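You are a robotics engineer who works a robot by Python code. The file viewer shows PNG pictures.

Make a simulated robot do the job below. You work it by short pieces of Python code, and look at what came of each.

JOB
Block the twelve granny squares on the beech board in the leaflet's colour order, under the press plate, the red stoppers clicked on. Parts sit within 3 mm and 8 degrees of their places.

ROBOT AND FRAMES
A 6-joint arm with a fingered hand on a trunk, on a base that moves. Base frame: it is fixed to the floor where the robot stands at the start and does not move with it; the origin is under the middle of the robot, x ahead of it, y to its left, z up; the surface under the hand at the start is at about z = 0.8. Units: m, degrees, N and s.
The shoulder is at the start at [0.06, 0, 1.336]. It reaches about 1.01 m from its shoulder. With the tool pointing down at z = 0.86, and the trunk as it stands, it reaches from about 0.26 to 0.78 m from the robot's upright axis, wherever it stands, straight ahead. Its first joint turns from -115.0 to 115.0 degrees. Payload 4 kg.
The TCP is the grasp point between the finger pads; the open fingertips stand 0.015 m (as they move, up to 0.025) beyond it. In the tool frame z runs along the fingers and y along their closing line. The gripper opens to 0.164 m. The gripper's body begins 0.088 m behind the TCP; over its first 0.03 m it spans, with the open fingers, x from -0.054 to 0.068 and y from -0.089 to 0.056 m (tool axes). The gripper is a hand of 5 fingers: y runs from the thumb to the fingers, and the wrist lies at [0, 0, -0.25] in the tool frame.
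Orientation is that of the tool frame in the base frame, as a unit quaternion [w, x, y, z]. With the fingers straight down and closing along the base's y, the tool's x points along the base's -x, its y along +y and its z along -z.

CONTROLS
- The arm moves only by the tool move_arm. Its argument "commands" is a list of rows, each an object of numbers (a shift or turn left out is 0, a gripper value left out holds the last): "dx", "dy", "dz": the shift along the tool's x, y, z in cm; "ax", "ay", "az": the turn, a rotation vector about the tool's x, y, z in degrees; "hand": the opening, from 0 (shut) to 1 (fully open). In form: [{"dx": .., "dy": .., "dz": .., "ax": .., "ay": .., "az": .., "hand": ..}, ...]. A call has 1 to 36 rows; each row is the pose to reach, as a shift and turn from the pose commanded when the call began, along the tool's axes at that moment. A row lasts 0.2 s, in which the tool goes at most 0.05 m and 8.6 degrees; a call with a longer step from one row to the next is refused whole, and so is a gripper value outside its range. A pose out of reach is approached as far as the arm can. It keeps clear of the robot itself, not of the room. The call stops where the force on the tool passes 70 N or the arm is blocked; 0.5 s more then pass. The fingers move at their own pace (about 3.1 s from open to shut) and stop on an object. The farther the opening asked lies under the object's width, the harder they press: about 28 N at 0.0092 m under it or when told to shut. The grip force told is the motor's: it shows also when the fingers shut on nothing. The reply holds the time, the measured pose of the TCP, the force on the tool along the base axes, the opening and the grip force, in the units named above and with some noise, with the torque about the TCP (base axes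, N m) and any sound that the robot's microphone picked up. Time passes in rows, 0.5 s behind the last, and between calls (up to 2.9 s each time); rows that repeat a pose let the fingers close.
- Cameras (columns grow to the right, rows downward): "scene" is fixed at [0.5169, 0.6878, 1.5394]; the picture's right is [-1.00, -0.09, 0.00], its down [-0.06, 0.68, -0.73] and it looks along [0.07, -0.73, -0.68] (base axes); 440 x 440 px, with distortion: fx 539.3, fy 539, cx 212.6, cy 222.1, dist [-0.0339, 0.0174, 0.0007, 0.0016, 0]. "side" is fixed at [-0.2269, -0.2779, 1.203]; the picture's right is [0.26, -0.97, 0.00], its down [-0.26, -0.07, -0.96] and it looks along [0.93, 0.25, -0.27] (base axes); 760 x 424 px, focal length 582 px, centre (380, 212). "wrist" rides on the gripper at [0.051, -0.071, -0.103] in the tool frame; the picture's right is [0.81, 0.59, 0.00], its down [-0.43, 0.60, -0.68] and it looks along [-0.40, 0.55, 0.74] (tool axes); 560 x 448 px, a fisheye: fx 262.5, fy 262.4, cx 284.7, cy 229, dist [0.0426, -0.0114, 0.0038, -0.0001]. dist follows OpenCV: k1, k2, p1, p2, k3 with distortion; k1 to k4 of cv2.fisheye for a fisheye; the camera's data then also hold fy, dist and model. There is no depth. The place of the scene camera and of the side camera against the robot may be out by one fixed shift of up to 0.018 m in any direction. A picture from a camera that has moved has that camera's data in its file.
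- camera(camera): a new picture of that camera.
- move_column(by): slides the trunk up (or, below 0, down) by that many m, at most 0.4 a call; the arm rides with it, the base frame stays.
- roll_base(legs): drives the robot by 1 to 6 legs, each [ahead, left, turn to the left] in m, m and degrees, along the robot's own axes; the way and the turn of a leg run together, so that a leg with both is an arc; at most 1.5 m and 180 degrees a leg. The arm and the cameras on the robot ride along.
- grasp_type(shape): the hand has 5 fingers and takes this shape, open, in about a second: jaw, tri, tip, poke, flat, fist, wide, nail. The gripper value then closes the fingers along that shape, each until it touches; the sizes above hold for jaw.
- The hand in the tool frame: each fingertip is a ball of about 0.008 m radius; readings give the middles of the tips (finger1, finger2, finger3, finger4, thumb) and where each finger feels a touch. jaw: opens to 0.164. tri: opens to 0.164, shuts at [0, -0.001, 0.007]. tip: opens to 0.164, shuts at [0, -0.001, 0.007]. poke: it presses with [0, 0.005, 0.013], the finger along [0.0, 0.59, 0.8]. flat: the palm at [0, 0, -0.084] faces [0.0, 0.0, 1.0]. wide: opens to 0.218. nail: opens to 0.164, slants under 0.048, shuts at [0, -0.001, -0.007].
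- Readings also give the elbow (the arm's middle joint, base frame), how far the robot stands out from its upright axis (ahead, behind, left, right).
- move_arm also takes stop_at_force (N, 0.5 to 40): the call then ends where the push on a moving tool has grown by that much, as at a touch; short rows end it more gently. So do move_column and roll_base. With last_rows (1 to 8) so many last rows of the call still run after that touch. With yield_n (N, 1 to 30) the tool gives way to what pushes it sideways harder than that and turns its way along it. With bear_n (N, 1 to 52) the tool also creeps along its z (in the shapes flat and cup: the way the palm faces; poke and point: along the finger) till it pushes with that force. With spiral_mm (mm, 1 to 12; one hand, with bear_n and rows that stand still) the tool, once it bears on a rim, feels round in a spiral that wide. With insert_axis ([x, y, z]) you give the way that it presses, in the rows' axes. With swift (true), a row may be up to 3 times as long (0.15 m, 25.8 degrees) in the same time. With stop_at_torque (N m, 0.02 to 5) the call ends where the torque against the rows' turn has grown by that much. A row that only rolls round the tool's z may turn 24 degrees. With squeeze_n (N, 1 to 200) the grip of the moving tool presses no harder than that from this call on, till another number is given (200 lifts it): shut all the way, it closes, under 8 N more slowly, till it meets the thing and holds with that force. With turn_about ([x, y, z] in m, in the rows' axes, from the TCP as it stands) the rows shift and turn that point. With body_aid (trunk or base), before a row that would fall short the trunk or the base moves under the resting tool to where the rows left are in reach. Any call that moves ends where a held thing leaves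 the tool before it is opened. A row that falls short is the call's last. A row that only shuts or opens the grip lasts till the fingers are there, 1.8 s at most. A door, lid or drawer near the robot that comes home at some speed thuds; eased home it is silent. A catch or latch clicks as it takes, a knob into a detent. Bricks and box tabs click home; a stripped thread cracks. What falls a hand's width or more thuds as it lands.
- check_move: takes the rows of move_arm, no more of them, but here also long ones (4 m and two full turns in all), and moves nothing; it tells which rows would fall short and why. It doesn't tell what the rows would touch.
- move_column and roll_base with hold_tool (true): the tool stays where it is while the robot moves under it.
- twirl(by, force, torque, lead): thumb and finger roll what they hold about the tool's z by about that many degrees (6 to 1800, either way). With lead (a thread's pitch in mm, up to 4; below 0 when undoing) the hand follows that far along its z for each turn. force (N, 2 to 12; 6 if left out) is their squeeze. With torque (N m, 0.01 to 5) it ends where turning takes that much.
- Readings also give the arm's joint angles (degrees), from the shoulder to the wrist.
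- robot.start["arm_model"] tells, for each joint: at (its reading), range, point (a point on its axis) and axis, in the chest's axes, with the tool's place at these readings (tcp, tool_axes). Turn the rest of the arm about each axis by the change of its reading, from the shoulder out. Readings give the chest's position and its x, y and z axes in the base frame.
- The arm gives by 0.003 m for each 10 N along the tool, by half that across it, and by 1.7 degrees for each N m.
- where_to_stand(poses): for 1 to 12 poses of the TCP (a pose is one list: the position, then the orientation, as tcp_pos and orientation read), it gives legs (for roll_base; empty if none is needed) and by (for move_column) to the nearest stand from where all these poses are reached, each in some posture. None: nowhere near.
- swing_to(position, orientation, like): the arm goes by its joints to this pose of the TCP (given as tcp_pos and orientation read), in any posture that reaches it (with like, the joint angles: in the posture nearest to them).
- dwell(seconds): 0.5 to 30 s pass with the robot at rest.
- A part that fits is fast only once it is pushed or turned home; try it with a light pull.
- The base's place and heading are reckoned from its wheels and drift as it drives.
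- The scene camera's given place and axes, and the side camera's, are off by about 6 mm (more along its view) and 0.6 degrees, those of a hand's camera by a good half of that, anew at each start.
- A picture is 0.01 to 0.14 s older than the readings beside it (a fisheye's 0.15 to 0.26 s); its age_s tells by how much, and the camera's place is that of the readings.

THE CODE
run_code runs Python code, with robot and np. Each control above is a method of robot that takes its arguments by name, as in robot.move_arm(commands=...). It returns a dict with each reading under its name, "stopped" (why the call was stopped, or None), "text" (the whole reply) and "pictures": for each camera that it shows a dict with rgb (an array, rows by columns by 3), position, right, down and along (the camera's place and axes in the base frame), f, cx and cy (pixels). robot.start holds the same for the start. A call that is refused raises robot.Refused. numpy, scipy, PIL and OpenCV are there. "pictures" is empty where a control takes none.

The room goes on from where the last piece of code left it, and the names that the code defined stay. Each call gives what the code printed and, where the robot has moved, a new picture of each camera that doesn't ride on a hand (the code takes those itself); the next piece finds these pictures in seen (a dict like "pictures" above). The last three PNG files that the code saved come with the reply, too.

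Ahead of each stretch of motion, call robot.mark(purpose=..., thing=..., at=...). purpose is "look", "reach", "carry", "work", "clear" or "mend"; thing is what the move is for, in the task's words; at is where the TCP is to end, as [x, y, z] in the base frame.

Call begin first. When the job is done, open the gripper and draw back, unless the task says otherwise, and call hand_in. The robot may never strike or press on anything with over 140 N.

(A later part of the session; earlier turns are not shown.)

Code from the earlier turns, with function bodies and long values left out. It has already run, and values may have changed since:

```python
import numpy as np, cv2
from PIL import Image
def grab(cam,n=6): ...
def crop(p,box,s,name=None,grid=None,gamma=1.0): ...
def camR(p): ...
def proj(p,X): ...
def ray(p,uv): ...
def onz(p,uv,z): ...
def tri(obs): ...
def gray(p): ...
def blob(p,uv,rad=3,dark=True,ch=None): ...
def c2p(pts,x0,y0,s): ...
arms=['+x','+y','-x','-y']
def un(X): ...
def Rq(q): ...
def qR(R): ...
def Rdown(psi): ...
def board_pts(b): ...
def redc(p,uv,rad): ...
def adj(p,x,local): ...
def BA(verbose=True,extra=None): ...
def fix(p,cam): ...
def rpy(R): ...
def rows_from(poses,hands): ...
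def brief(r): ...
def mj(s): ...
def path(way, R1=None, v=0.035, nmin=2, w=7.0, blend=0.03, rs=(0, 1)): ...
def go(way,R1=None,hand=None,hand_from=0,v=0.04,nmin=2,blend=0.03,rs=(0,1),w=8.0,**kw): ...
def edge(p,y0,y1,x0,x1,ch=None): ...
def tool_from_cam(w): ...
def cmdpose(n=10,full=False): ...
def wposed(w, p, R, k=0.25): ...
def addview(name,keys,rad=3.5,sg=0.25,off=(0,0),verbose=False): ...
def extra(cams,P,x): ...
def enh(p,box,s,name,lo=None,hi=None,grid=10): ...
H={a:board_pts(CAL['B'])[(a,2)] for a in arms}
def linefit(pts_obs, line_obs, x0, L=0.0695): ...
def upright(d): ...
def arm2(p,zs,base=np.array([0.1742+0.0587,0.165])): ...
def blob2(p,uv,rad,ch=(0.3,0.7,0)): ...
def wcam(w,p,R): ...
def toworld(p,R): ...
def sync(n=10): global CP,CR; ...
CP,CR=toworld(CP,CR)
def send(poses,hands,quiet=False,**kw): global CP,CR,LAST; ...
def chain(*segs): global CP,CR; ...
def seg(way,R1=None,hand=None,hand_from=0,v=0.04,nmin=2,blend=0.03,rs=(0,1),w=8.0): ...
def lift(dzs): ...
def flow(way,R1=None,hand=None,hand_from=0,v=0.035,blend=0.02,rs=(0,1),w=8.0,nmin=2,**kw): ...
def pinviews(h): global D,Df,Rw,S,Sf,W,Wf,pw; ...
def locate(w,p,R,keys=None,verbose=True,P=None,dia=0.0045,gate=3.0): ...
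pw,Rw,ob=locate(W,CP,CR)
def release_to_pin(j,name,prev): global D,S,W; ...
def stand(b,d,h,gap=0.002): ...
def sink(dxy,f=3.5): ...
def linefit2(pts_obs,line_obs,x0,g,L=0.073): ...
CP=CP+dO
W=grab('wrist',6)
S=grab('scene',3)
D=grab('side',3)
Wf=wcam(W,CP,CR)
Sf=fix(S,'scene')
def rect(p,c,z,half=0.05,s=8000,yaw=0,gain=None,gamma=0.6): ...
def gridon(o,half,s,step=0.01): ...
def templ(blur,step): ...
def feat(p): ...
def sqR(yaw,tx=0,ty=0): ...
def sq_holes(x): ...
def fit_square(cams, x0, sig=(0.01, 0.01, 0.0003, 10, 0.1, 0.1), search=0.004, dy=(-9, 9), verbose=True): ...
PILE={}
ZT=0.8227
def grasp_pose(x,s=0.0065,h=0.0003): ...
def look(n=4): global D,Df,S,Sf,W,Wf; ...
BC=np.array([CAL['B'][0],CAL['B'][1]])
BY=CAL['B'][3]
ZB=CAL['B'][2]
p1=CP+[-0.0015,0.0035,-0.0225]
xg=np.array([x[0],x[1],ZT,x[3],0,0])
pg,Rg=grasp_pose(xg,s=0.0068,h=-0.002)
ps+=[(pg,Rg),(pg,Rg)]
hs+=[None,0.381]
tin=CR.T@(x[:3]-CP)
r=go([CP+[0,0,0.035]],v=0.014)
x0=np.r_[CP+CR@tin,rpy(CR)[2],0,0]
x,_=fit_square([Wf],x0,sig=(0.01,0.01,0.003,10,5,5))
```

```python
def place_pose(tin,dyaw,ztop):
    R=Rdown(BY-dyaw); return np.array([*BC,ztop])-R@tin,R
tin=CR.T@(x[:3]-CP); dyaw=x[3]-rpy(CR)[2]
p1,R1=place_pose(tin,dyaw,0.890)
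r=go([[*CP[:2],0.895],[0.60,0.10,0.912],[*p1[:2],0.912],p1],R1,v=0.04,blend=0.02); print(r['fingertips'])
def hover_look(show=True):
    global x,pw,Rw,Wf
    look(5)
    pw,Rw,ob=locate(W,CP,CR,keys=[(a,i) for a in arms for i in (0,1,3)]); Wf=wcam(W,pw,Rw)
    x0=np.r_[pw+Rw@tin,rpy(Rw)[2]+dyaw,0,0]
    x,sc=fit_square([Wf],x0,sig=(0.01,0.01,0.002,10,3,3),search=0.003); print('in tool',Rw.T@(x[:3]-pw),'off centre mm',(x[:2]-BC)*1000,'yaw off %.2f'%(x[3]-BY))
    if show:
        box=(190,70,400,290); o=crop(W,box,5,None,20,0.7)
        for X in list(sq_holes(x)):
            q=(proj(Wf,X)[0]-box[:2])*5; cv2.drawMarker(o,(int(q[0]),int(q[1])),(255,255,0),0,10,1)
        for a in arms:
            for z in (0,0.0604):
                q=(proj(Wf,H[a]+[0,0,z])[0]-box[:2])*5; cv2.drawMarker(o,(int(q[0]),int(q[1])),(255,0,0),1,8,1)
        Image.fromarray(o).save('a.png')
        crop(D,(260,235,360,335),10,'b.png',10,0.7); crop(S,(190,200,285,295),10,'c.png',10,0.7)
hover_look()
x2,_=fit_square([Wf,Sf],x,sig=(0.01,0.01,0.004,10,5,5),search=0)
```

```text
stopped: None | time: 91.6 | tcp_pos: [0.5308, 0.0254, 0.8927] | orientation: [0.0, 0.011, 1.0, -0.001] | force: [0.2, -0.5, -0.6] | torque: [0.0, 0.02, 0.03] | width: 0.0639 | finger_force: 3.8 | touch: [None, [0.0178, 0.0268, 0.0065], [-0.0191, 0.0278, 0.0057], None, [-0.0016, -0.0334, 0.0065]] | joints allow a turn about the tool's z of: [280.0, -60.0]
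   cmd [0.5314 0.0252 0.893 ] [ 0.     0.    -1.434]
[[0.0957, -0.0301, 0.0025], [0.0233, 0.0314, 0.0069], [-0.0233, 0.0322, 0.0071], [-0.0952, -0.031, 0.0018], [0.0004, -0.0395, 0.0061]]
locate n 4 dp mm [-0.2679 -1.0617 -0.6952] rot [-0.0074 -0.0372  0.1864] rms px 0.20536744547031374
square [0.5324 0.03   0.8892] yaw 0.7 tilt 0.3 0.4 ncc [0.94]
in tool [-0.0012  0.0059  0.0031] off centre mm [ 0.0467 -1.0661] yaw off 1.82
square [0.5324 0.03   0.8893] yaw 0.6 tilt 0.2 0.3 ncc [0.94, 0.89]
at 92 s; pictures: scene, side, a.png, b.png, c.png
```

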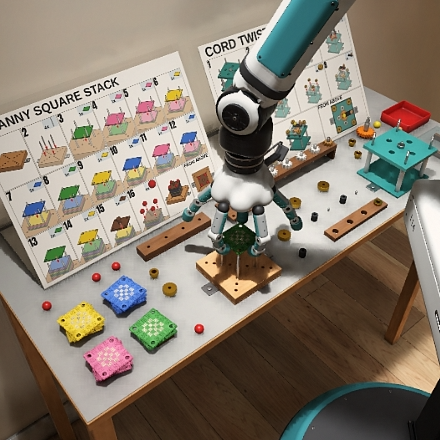

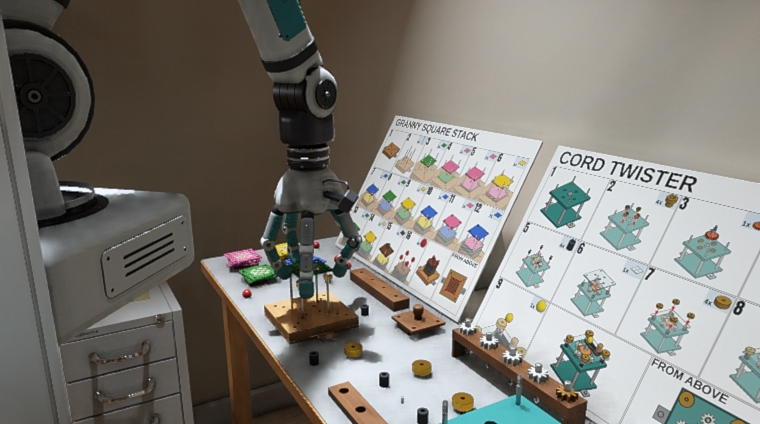

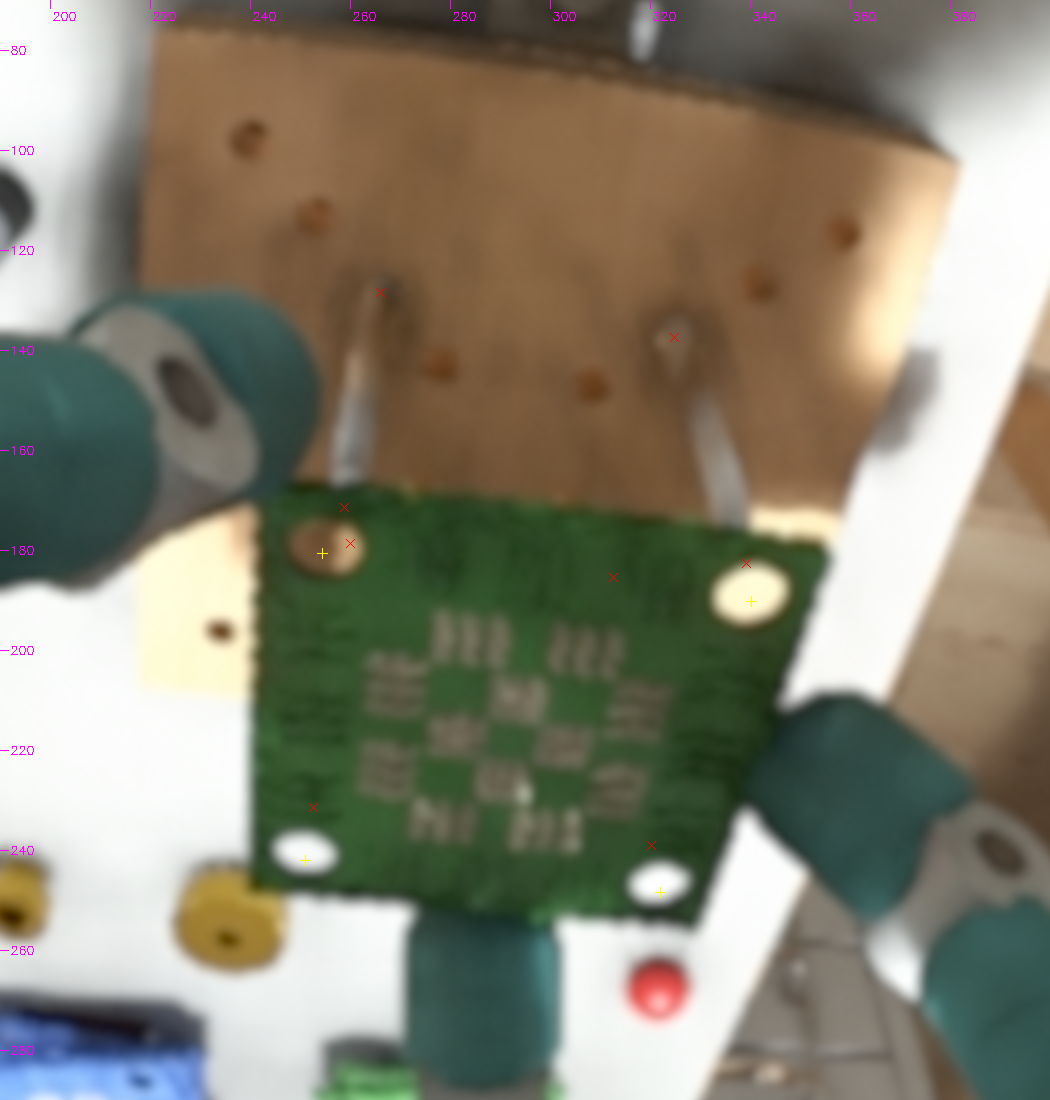

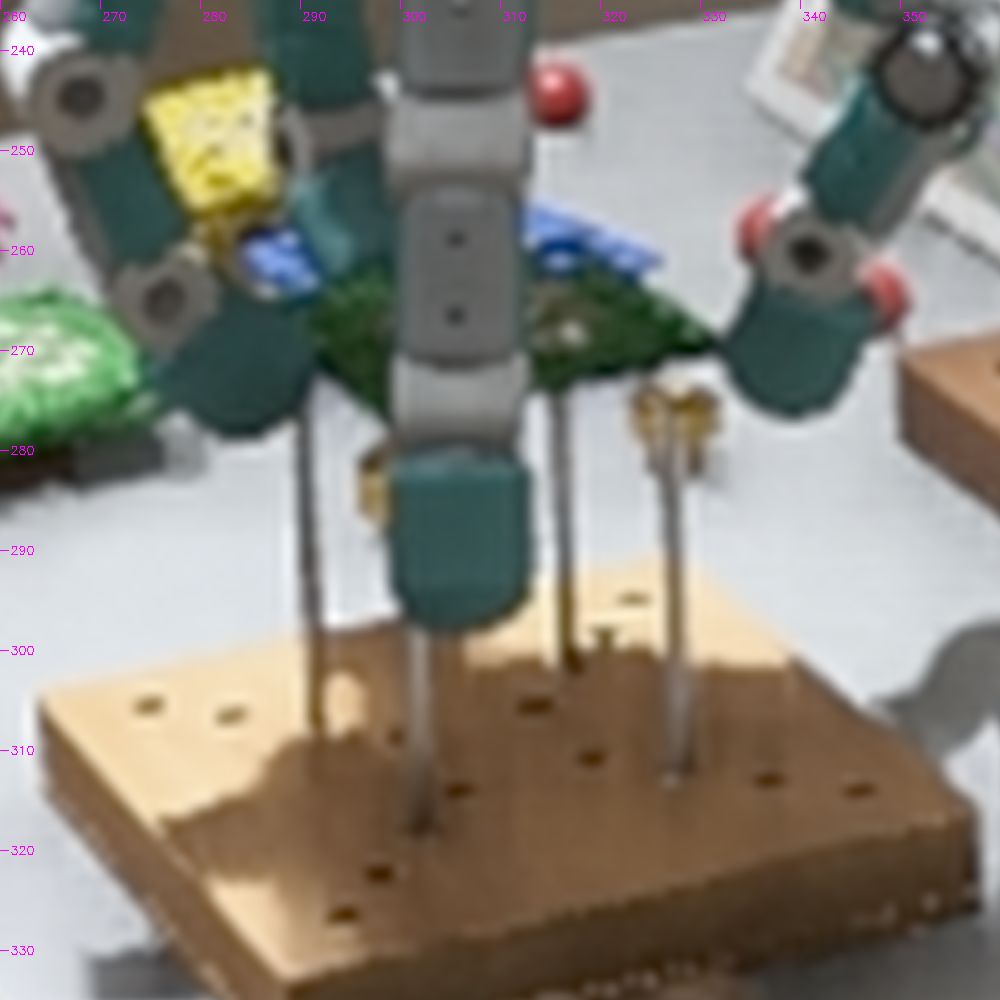

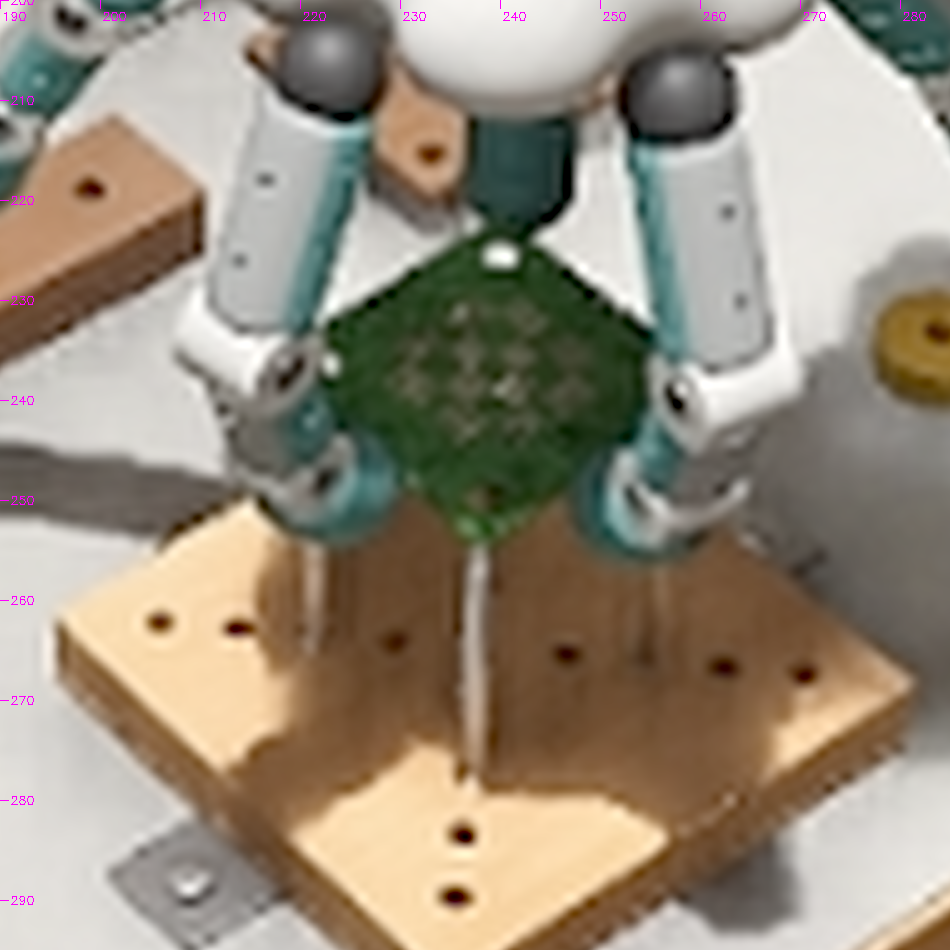

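```python
tin=Rw.T@(x[:3]-pw); dyaw=x[3]-rpy(Rw)[2]
p1,R1=place_pose(tin,dyaw,0.890); p1[:2]-=0.3*(pw-CP)[:2]
ps=[(p1+[0,0,-dz],R1) for dz in (0.001,0.004,0.008,0.013,0.018,0.022)]
r=send(ps,[None]*len(ps)); print(r['fingertips'])
hover_look()
```

```text
stopped: None | time: 93.3 | tcp_pos: [0.5304, 0.0262, 0.8717] | orientation: [-0.002, 0.024, 1.0, -0.001] | force: [0.1, -0.5, 0.0] | torque: [-0.03, 0.02, -0.03] | width: 0.0643 | finger_force: 5.8 | touch: [None, [0.0186, 0.0273, 0.0079], [-0.019, 0.0281, 0.0076], None, [-0.0024, -0.0328, 0.0061]] | joints allow a turn about the tool's z of: [280.0, -60.0]
   cmd [0.531  0.0256 0.8711] [ 0.      0.     -3.0647]
[[0.1004, -0.0332, -0.0012], [0.0231, 0.0321, 0.0072], [-0.0241, 0.0318, 0.0068], [-0.0997, -0.0331, -0.0015], [-0.0002, -0.0397, 0.0055]]
locate n 3 dp mm [-0.5271 -0.4424 -0.8937] rot [-0.0021  0.0012  0.1201] rms px 0.233256157324645
square [0.5317 0.0307 0.8674] yaw -1.2 tilt -0.3 0.1 ncc [0.95]
in tool [-0.001   0.0056  0.0028] off centre mm [-0.6488 -0.4213] yaw off -0.08
at 93 s; pictures: scene, side, a.png, b.png, c.png
```

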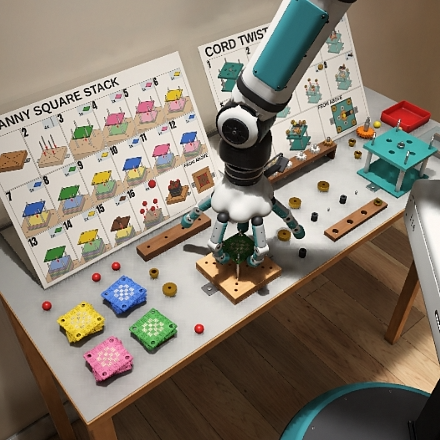

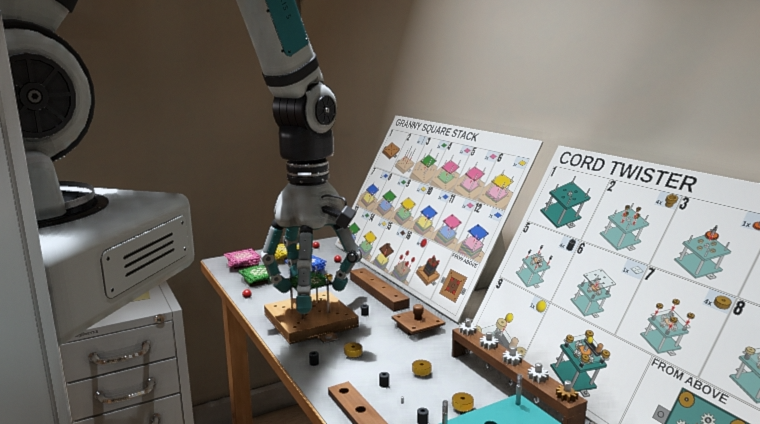

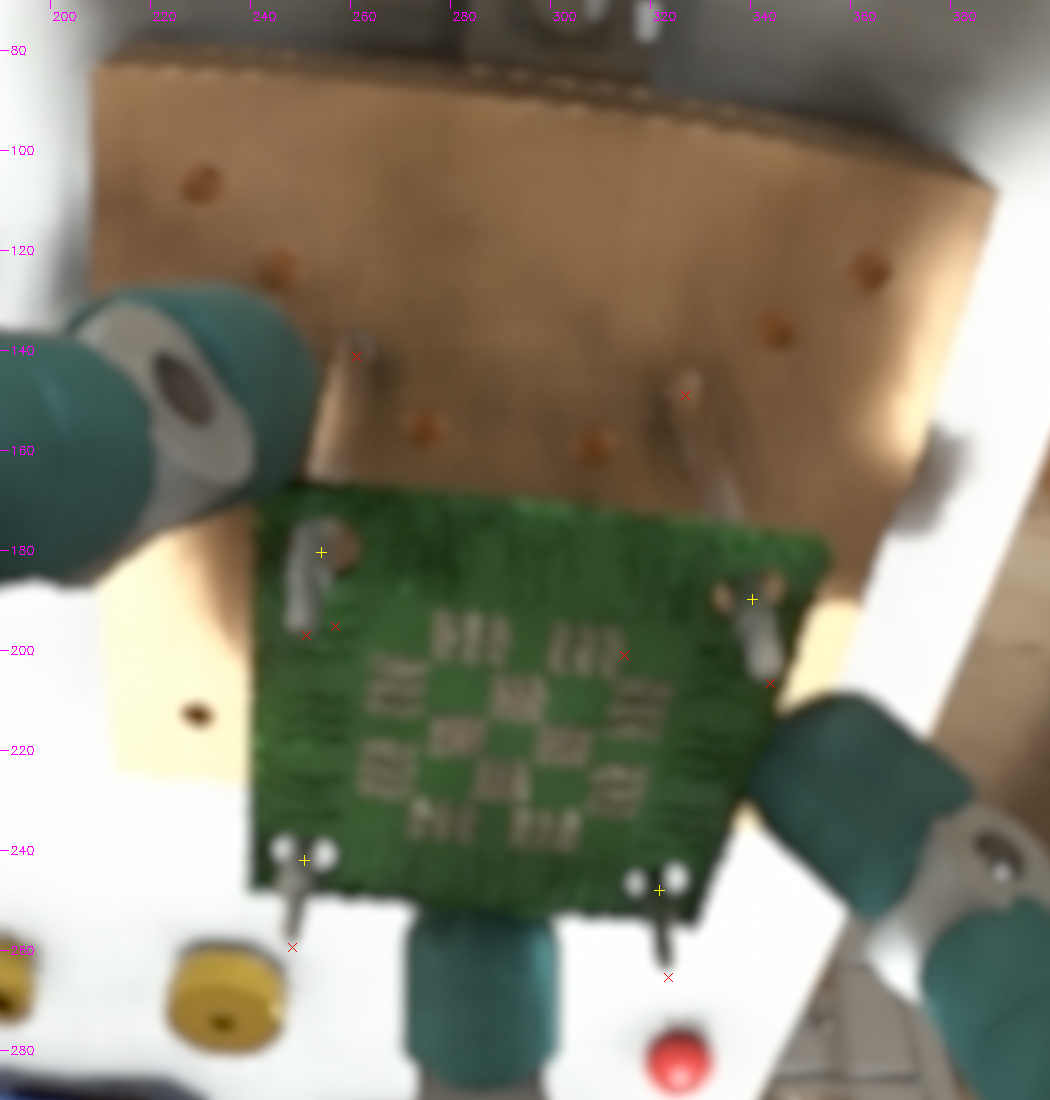

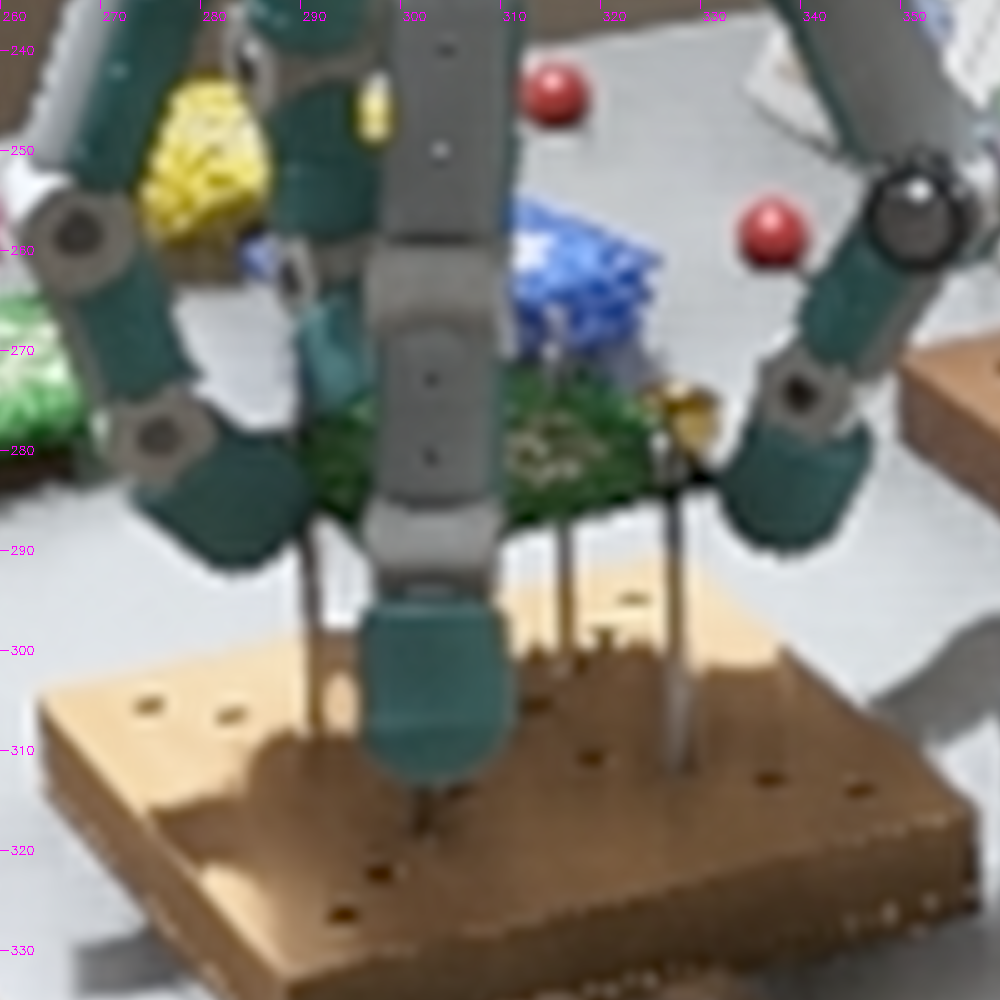

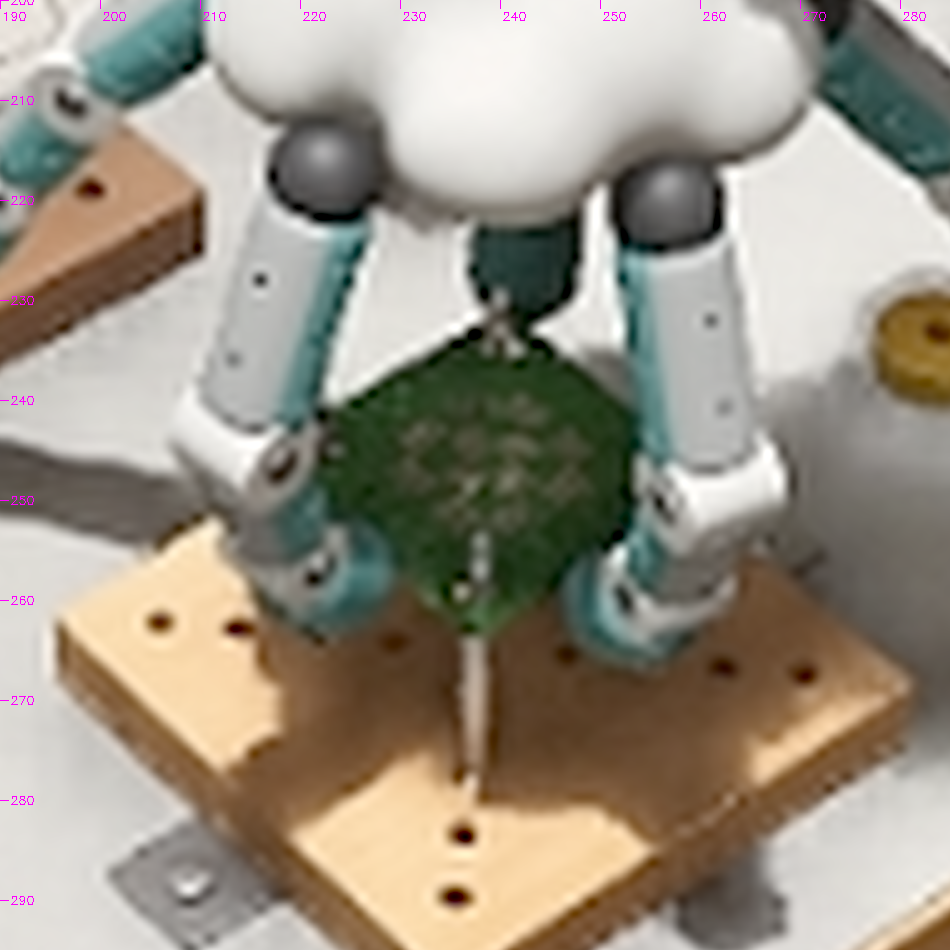

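```python
p1=np.array([CP[0]+0.0003,CP[1]+0.0002,0.8365]); 
ps=path([p1],Rdown(rpy(CR)[2]+0.5),v=0.016); hs=[None]*len(ps)
r=send(ps,hs); print(r['fingertips'])
robot.mark(purpose='clear',thing='first green granny square',at=[float(p1[0]),float(p1[1]),0.912])
r=send([(CP,CR)],[0.45])
look()
STACK=[]
def stack_look(ztop):
    x,sc=fit_square([Wf,Sf],[*BC,ztop,BY,0,0],sig=(0.01,0.01,0.004,10,5,5),search=0.003,dy=(-3,3)); print('  stack: off mm',np.round((x[:2]-BC)*1000,1),'yaw off %.1f'%(x[3]-BY),'top over board %.1f mm'%((x[2]-ZB)*1000)); return x
STACK.append(stack_look(ZB+0.004))
def piles():
    for k in PILE:
        if LEFT[k]>0:
            x0=PILE[k].copy(); x0[2]=ZT-0.004*(3-LEFT[k]); x0[4:]=0
            xx,sc=fit_square([Sf],x0,search=0.003,dy=(-12,3),verbose=False); print(k,LEFT[k],xx[:3],'yaw %.1f'%xx[3],sc)
            if sc[0]>0.75: PILE[k]=xx
LEFT=dict(G=2,B=3,Y=3,P=3); piles()
crop(W,(190,70,400,290),4,'a.png',20,0.7); crop(S,(30,200,300,390),5,'c.png',10,0.8);
```

```text
stopped: None | time: 94.6 | tcp_pos: [0.5323, 0.0262, 0.8362] | orientation: [-0.002, 0.02, 1.0, -0.001] | force: [-0.1, -1.2, -0.4] | torque: [-0.04, 0.0, 0.05] | width: 0.0642 | finger_force: 5.3 | touch: [None, [0.0174, 0.0264, 0.0062], [-0.0193, 0.0277, 0.0055], None, [-0.0024, -0.0329, 0.006]] | joints allow a turn about the tool's z of: [280.0, -60.0]
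   cmd [0.5313 0.0258 0.8365] [ 0.      0.     -2.5647]
[[0.0989, -0.0336, -0.0004], [0.0234, 0.031, 0.0062], [-0.022, 0.0323, 0.006], [-0.0986, -0.0321, 0.0], [-0.0005, -0.0385, 0.0054]]
stopped: None | time: 96.1 | tcp_pos: [0.5324, 0.0262, 0.8364] | orientation: [-0.002, 0.02, 1.0, -0.002] | force: [-0.1, -0.3, -0.2] | mean force: [0.1, 0.04, 0.17] | torque: [0.04, 0.01, -0.02] | width: 0.0737 | finger_force: 0.0 | joints allow a turn about the tool's z of: [280.0, -60.0]
   cmd [0.5313 0.0258 0.8365] [ 0.      0.     -2.5647]
square [0.5338 0.0314 0.8231] yaw -0.4 tilt 0.5 -0.4 ncc [0.91, 0.46]
  stack: off mm [1.4 0.3] yaw off 0.7 top over board 3.5 mm
G 2 [0.6633 0.1777 0.8187] yaw 9.7 [0.96]
B 3 [0.7244 0.1136 0.8227] yaw 12.8 [0.96]
Y 3 [0.7827 0.1769 0.8227] yaw 8.2 [0.89]
P 3 [0.7223 0.2414 0.8227] yaw 2.6 [0.95]
at 96 s; pictures: scene, side, a.png, c.png
```

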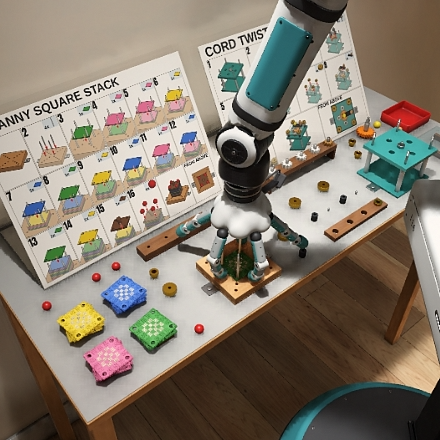

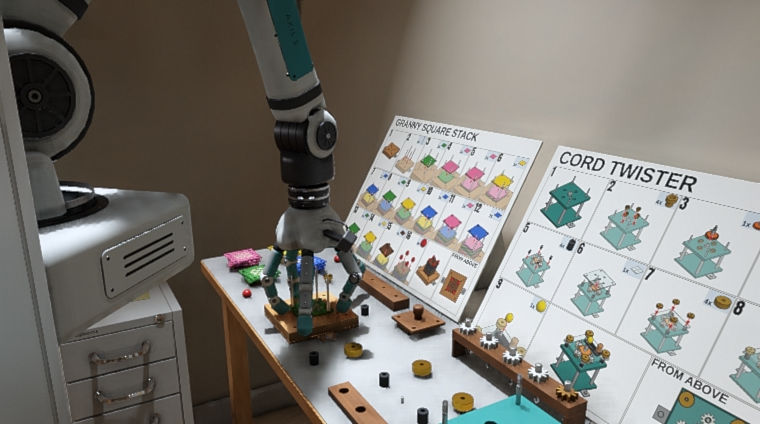

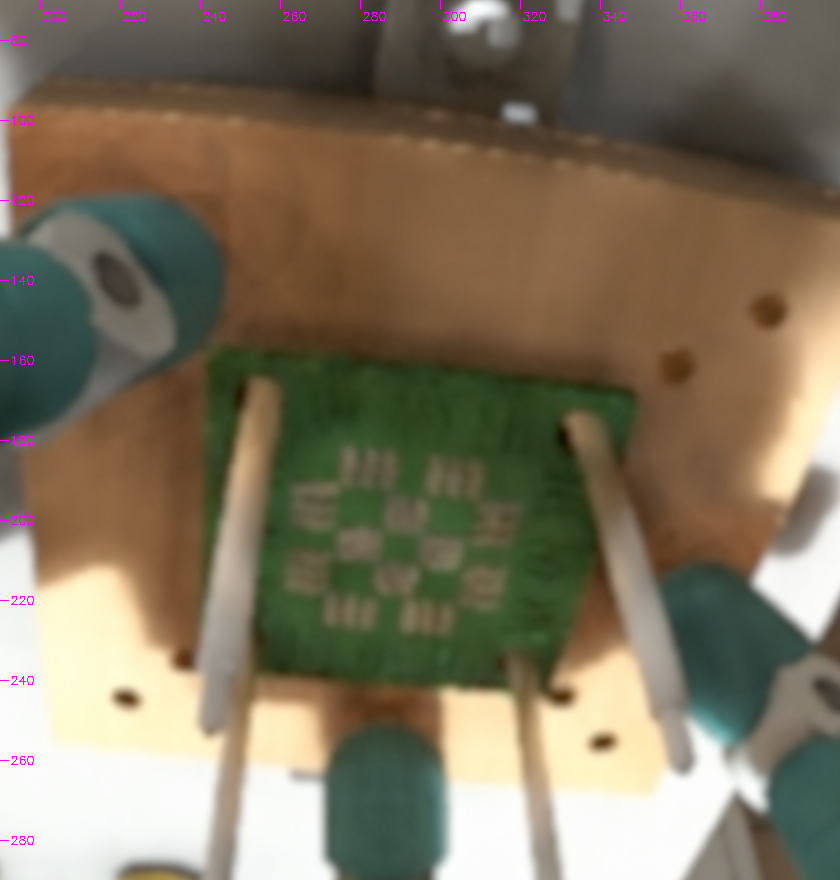

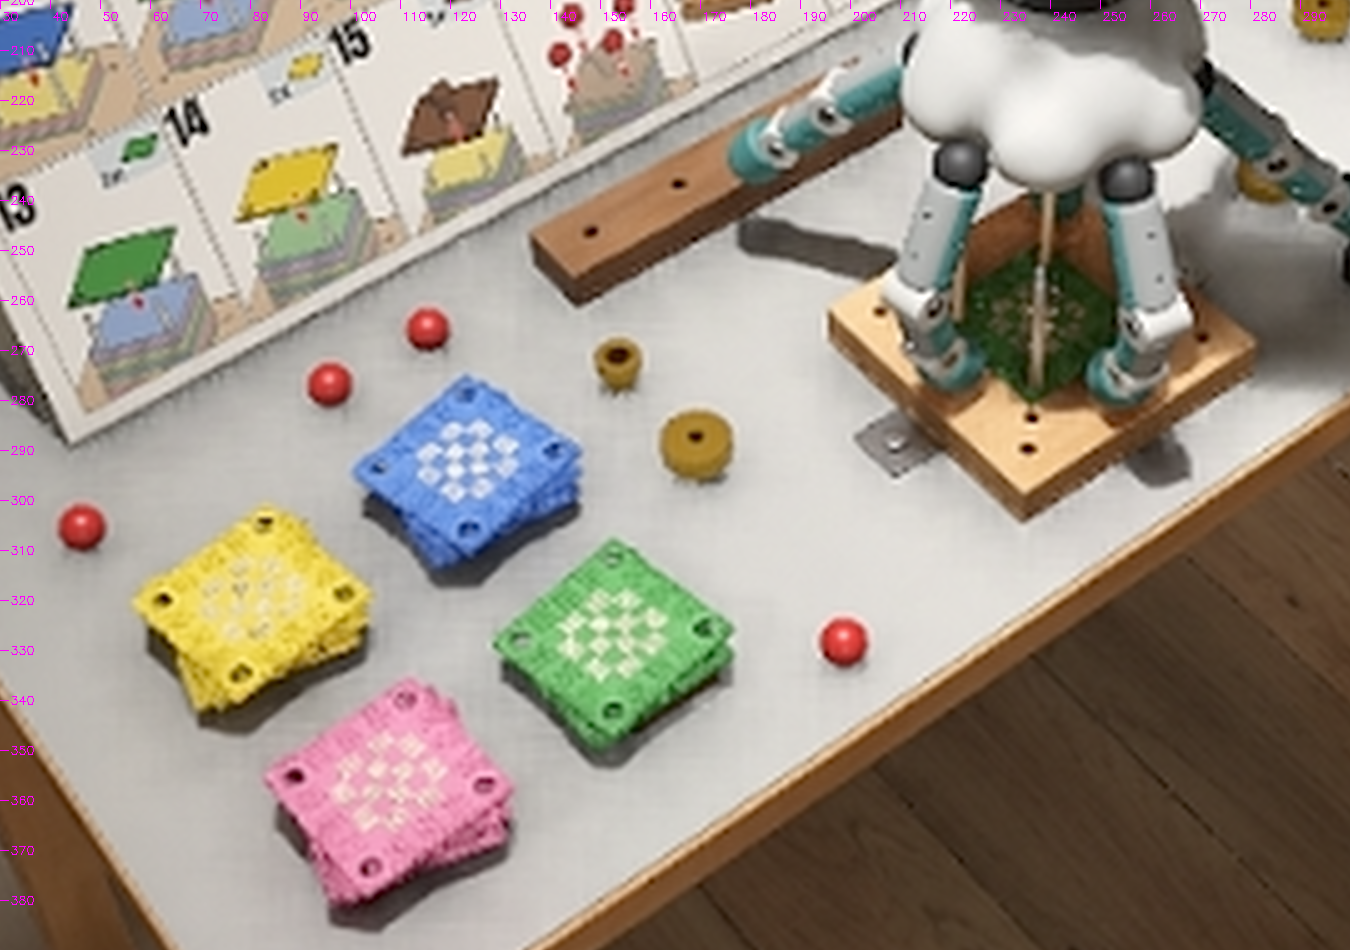

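```python
NAME=dict(G='green',P='pink',Y='yellow',B='blue'); ORD=['first','second','third']
def nm(k): return '%s %s granny square'%(ORD[3-LEFT[k]],NAME[k])
THK=0.004
def reach(k,show=True):
    global xg,pg,Rg,x
    xg=PILE[k].copy(); xg[2]=ZT-THK*(3-LEFT[k]); xg[4:]=0
    pg,Rg=grasp_pose(xg,s=0.0066,h=-0.0018)
    zc=max(0.922,CP[2]+0.03)
    ps=path([[*CP[:2],zc],[*(CP[:2]+0.45*(pg[:2]-CP[:2])),zc-0.004],pg+[0,0,0.05],pg],Rg,v=0.04,blend=0.022,rs=(0.22,0.8))
    robot.mark(purpose='reach',thing=nm(k),at=[float(v) for v in pg])
    r=send(ps,[0.45]*len(ps)); look()
    x,sc=fit_square([Wf],xg,sig=(0.01,0.01,0.002,10,0.5,0.5),search=0.003); print('in tool',CR.T@(x[:3]-CP),'dyaw %.1f'%(x[3]-rpy(CR)[2]),'reading-cmd',(np.array(r['tcp_pos'])-CP)*1000)
    if show: crop(W,(150,90,430,330),3.5,'b.png',20,0.7)
reach('P')
```

```text
stopped: None | time: 99.8 | tcp_pos: [0.7207, 0.2356, 0.8256] | orientation: [-0.001, -0.025, 1.0, -0.001] | force: [-0.3, -0.1, -0.4] | torque: [-0.01, -0.01, 0.0] | width: 0.0737 | finger_force: 0.0 | joints allow a turn about the tool's z of: [250.0, -80.0]
   cmd [0.7226 0.2348 0.8273] [0.     0.     2.5769]
square [0.7218 0.2407 0.8245] yaw 2.5 tilt 0.3 0.2 ncc [0.96]
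in tool [0.0006 0.0059 0.0028] dyaw -0.1 reading-cmd [-1.9336  0.7845 -1.7   ]
at 100 s; pictures: scene, side, b.png
```

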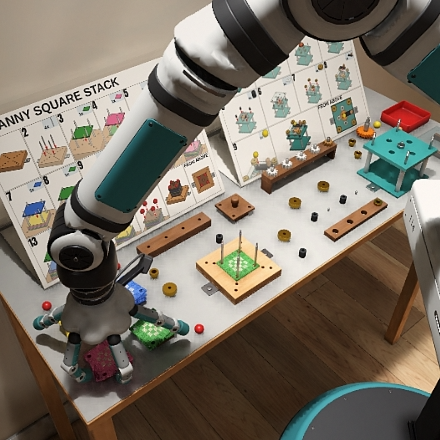

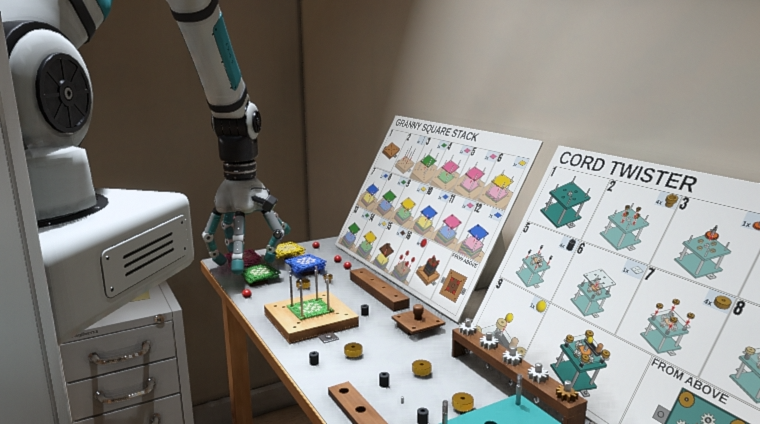

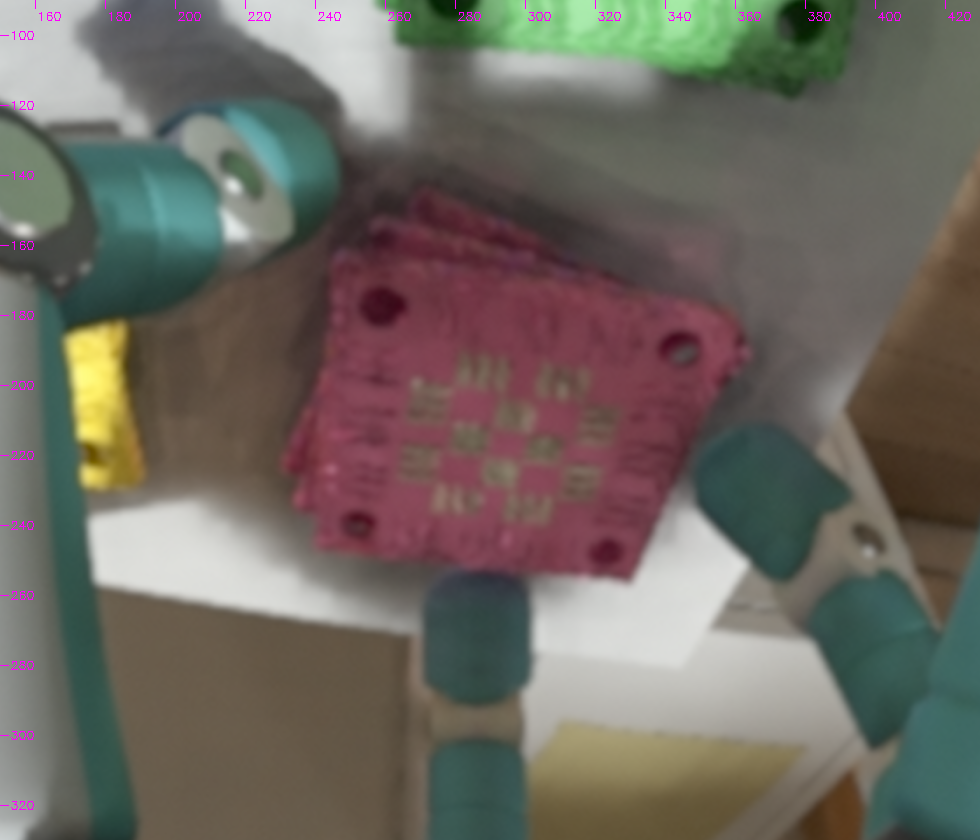

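```python
TIN0=np.array([0.0,0.006,0.0038])
def nudge(gain=0.8):
    global x
    t=CR.T@(x[:3]-CP); p1=CP+CR@((t-TIN0)*gain); R1=Rdown(x[3]) if abs(x[3]-rpy(CR)[2])>1 else CR
    r=send([(p1,R1)],[None]); look()
    x,sc=fit_square([Wf],xg,sig=(0.01,0.01,0.002,10,0.5,0.5),search=0.003); print('in tool',CR.T@(x[:3]-CP),'dyaw %.1f'%(x[3]-rpy(CR)[2]),'reading-cmd',(np.array(r['tcp_pos'])-CP)*1000)
nudge(0.7)
```

```text
stopped: None | time: 100.2 | tcp_pos: [0.7232, 0.236, 0.827] | orientation: [0.0, -0.025, 1.0, -0.001] | force: [0.7, 0.4, 0.9] | torque: [0.0, 0.0, 0.02] | width: 0.0737 | finger_force: 0.2 | joints allow a turn about the tool's z of: [250.0, -80.0]
   cmd [0.7222 0.2348 0.828 ] [0.     0.     2.5769]
square [0.7214 0.2406 0.825 ] yaw 2.6 tilt 0.2 0.4 ncc [0.96]
in tool [0.0006 0.0059 0.003 ] dyaw -0.0 reading-cmd [ 0.9618  1.2488 -1.0116]
at 100 s; pictures: scene, side
```

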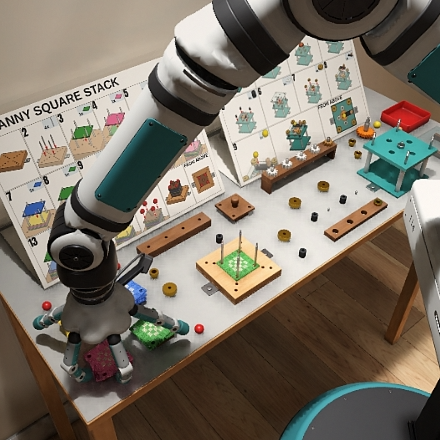

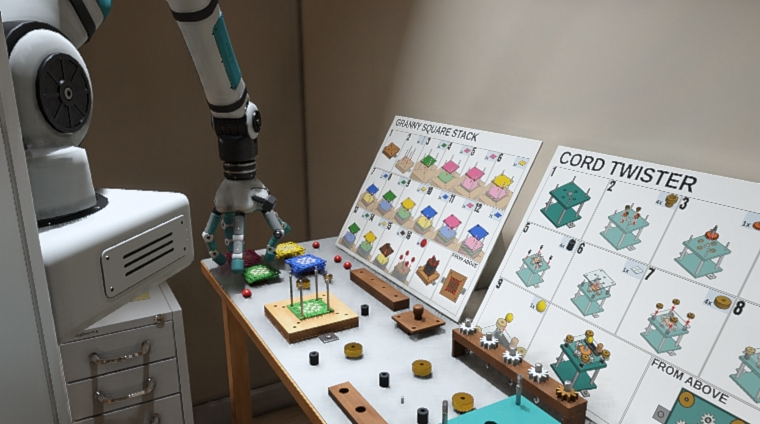

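```python
TIN0=np.array([0.0003,0.006,0.0043])
nudge(1.0)
```

```text
stopped: None | time: 100.7 | tcp_pos: [0.7203, 0.2373, 0.8281] | orientation: [0.0, -0.025, 1.0, -0.001] | force: [-0.1, 0.1, 0.3] | torque: [0.02, 0.0, 0.03] | width: 0.0737 | finger_force: 0.0 | joints allow a turn about the tool's z of: [250.0, -80.0]
   cmd [0.722  0.2346 0.8293] [0.     0.     2.5769]
square [0.7212 0.2407 0.8255] yaw 2.6 tilt 0.0 0.1 ncc [0.95]
in tool [0.0005 0.0061 0.0038] dyaw 0.1 reading-cmd [-1.6732  2.6609 -1.2333]
at 101 s; pictures: scene, side
```

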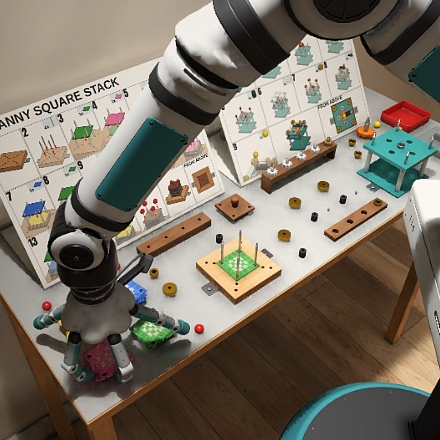

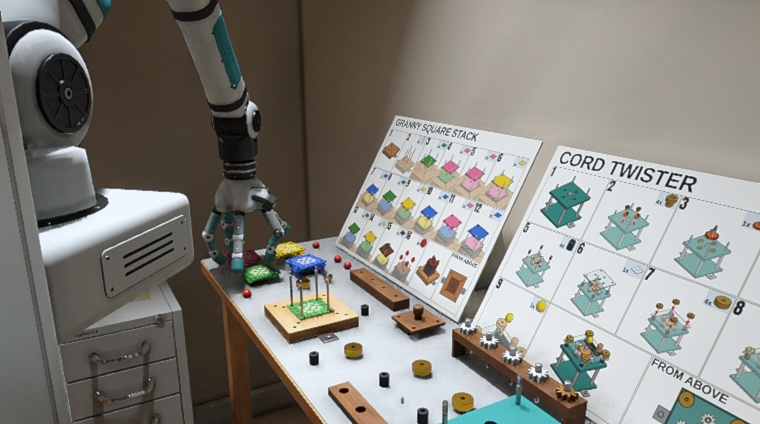

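```python
def inhand(show=True):
    global x,tin,dyaw
    look()
    x0=np.r_[CP+CR@np.array([0,0.006,0.0033]),rpy(CR)[2],0,0]
    x,sc=fit_square([Wf],x0,sig=(0.01,0.01,0.003,10,5,5)); tin=CR.T@(x[:3]-CP); dyaw=x[3]-rpy(CR)[2]; print('in tool',tin,'dyaw %.1f'%dyaw)
    if show: crop(W,(150,90,430,330),3.5,'a.png',20,0.7); crop(D,(195,205,345,305),7,'b.png',10,0.7)
k='P'
robot.mark(purpose='carry',thing=nm(k)+' onto the pins',at=[float(BC[0]),float(BC[1]-0.006),0.836])
ps=[(CP,CR)]+path([CP+[0,0,0.035]],v=0.014)
r=send(ps,[0.381]*len(ps)); print(r['fingertips'])
inhand()
```

```text
stopped: None | time: 103.2 | tcp_pos: [0.7213, 0.2363, 0.8645] | orientation: [0.0, -0.025, 1.0, -0.001] | force: [0.6, 0.5, -0.8] | torque: [-0.02, 0.01, 0.01] | width: 0.0617 | finger_force: 0.3 | touch: [None, [0.0194, 0.0253, 0.0064], None, None, [0.0038, -0.0329, 0.0059]] | joints allow a turn about the tool's z of: [250.0, -80.0]
   cmd [0.722  0.2346 0.8643] [0.     0.     2.5769]
[[0.1103, -0.0353, -0.0085], [0.0229, 0.031, 0.0075], [-0.0222, 0.0299, 0.0059], [-0.1091, -0.0354, -0.0082], [-0.0004, -0.0394, 0.0065]]
square [0.7203 0.2367 0.8596] yaw -7.9 tilt -0.6 -0.6 ncc [0.95]
in tool [0.0016 0.0021 0.0047] dyaw -10.5
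at 103 s; pictures: scene, side, a.png, b.png
```

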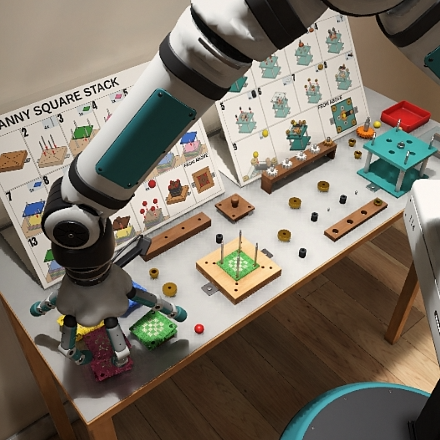

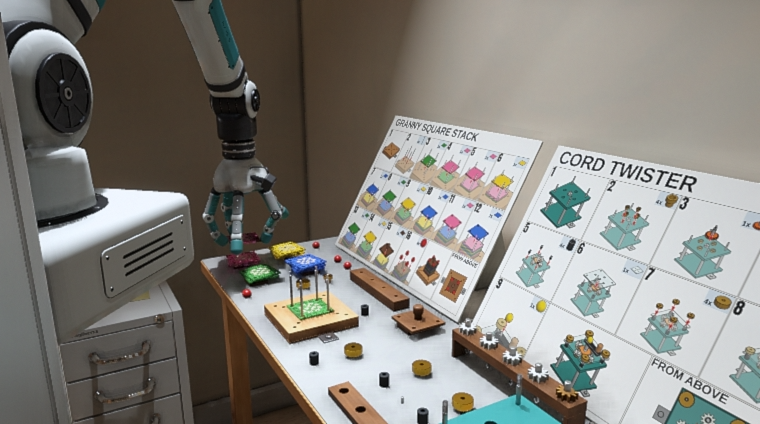

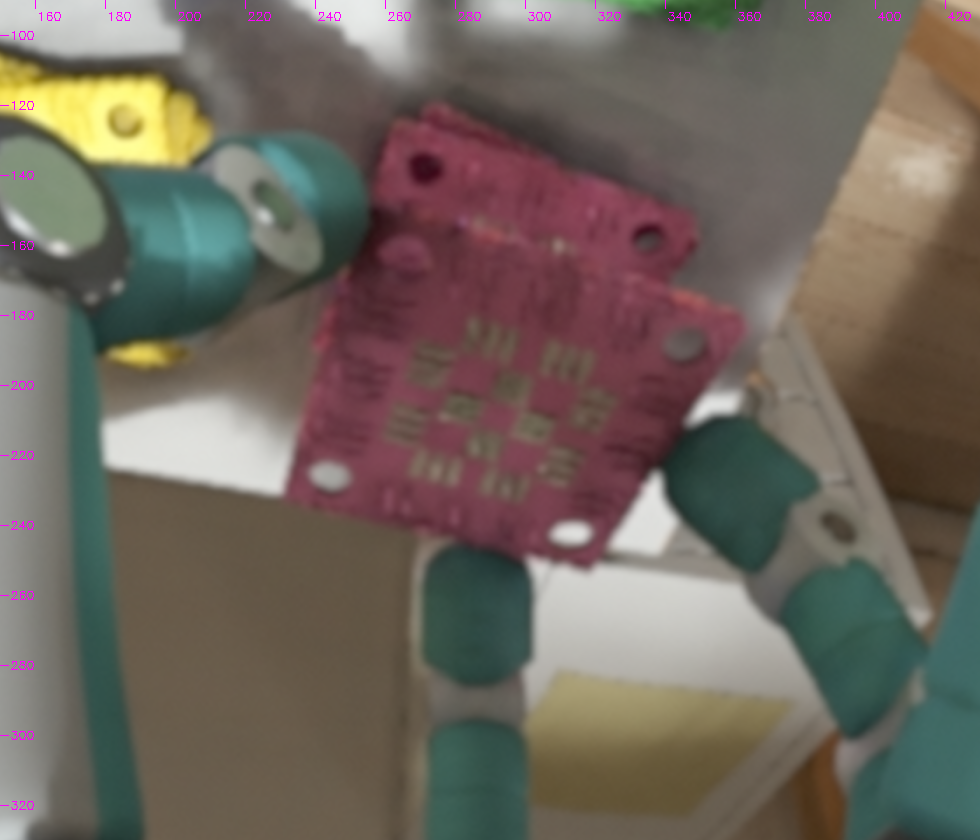

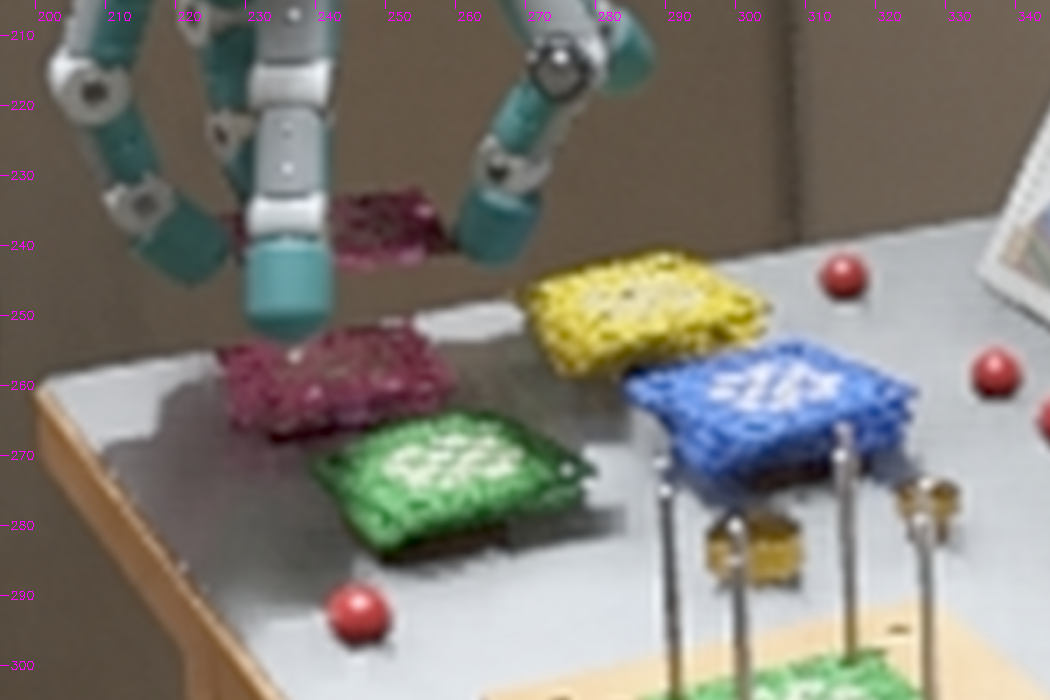

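```python
r=send([(CP,CR)],[0.335],squeeze_n=3); print(r['fingertips'])
look()
x0=np.r_[CP+CR@tin,rpy(CR)[2]+dyaw-8,0,0]
x,sc=fit_square([Wf],x0,sig=(0.01,0.01,0.003,15,5,5),search=0.005,dy=(-15,12)); tin=CR.T@(x[:3]-CP); dyaw=x[3]-rpy(CR)[2]; print('in tool',tin,'dyaw %.1f'%dyaw)
crop(W,(150,90,430,330),3.5,'a.png',20,0.7); crop(D,(195,205,345,305),7,'b.png',10,0.7);
```

```text
stopped: None | time: 103.9 | tcp_pos: [0.7213, 0.2361, 0.8645] | orientation: [0.0, -0.025, 1.0, -0.001] | force: [-0.2, -0.6, 0.1] | mean force: [-0.1, -0.25, 0.07] | torque: [0.01, 0.0, 0.03] | width: 0.0596 | finger_force: 3.5 | touch: [None, [0.0188, 0.0248, 0.0077], [-0.0164, 0.0265, 0.0073], None, [0.0042, -0.0314, 0.0062]] | joints allow a turn about the tool's z of: [250.0, -80.0]
   cmd [0.722  0.2346 0.8643] [0.     0.     2.5769]
[[0.1058, -0.0349, -0.0055], [0.022, 0.0316, 0.0069], [-0.0211, 0.0281, 0.006], [-0.107, -0.0343, -0.0054], [0.0003, -0.0364, 0.0061]]
square [0.7201 0.2368 0.8596] yaw -8.5 tilt -0.4 0.8 ncc [0.95]
in tool [0.0018 0.0022 0.0048] dyaw -11.1
at 104 s; pictures: scene, side, a.png, b.png
```

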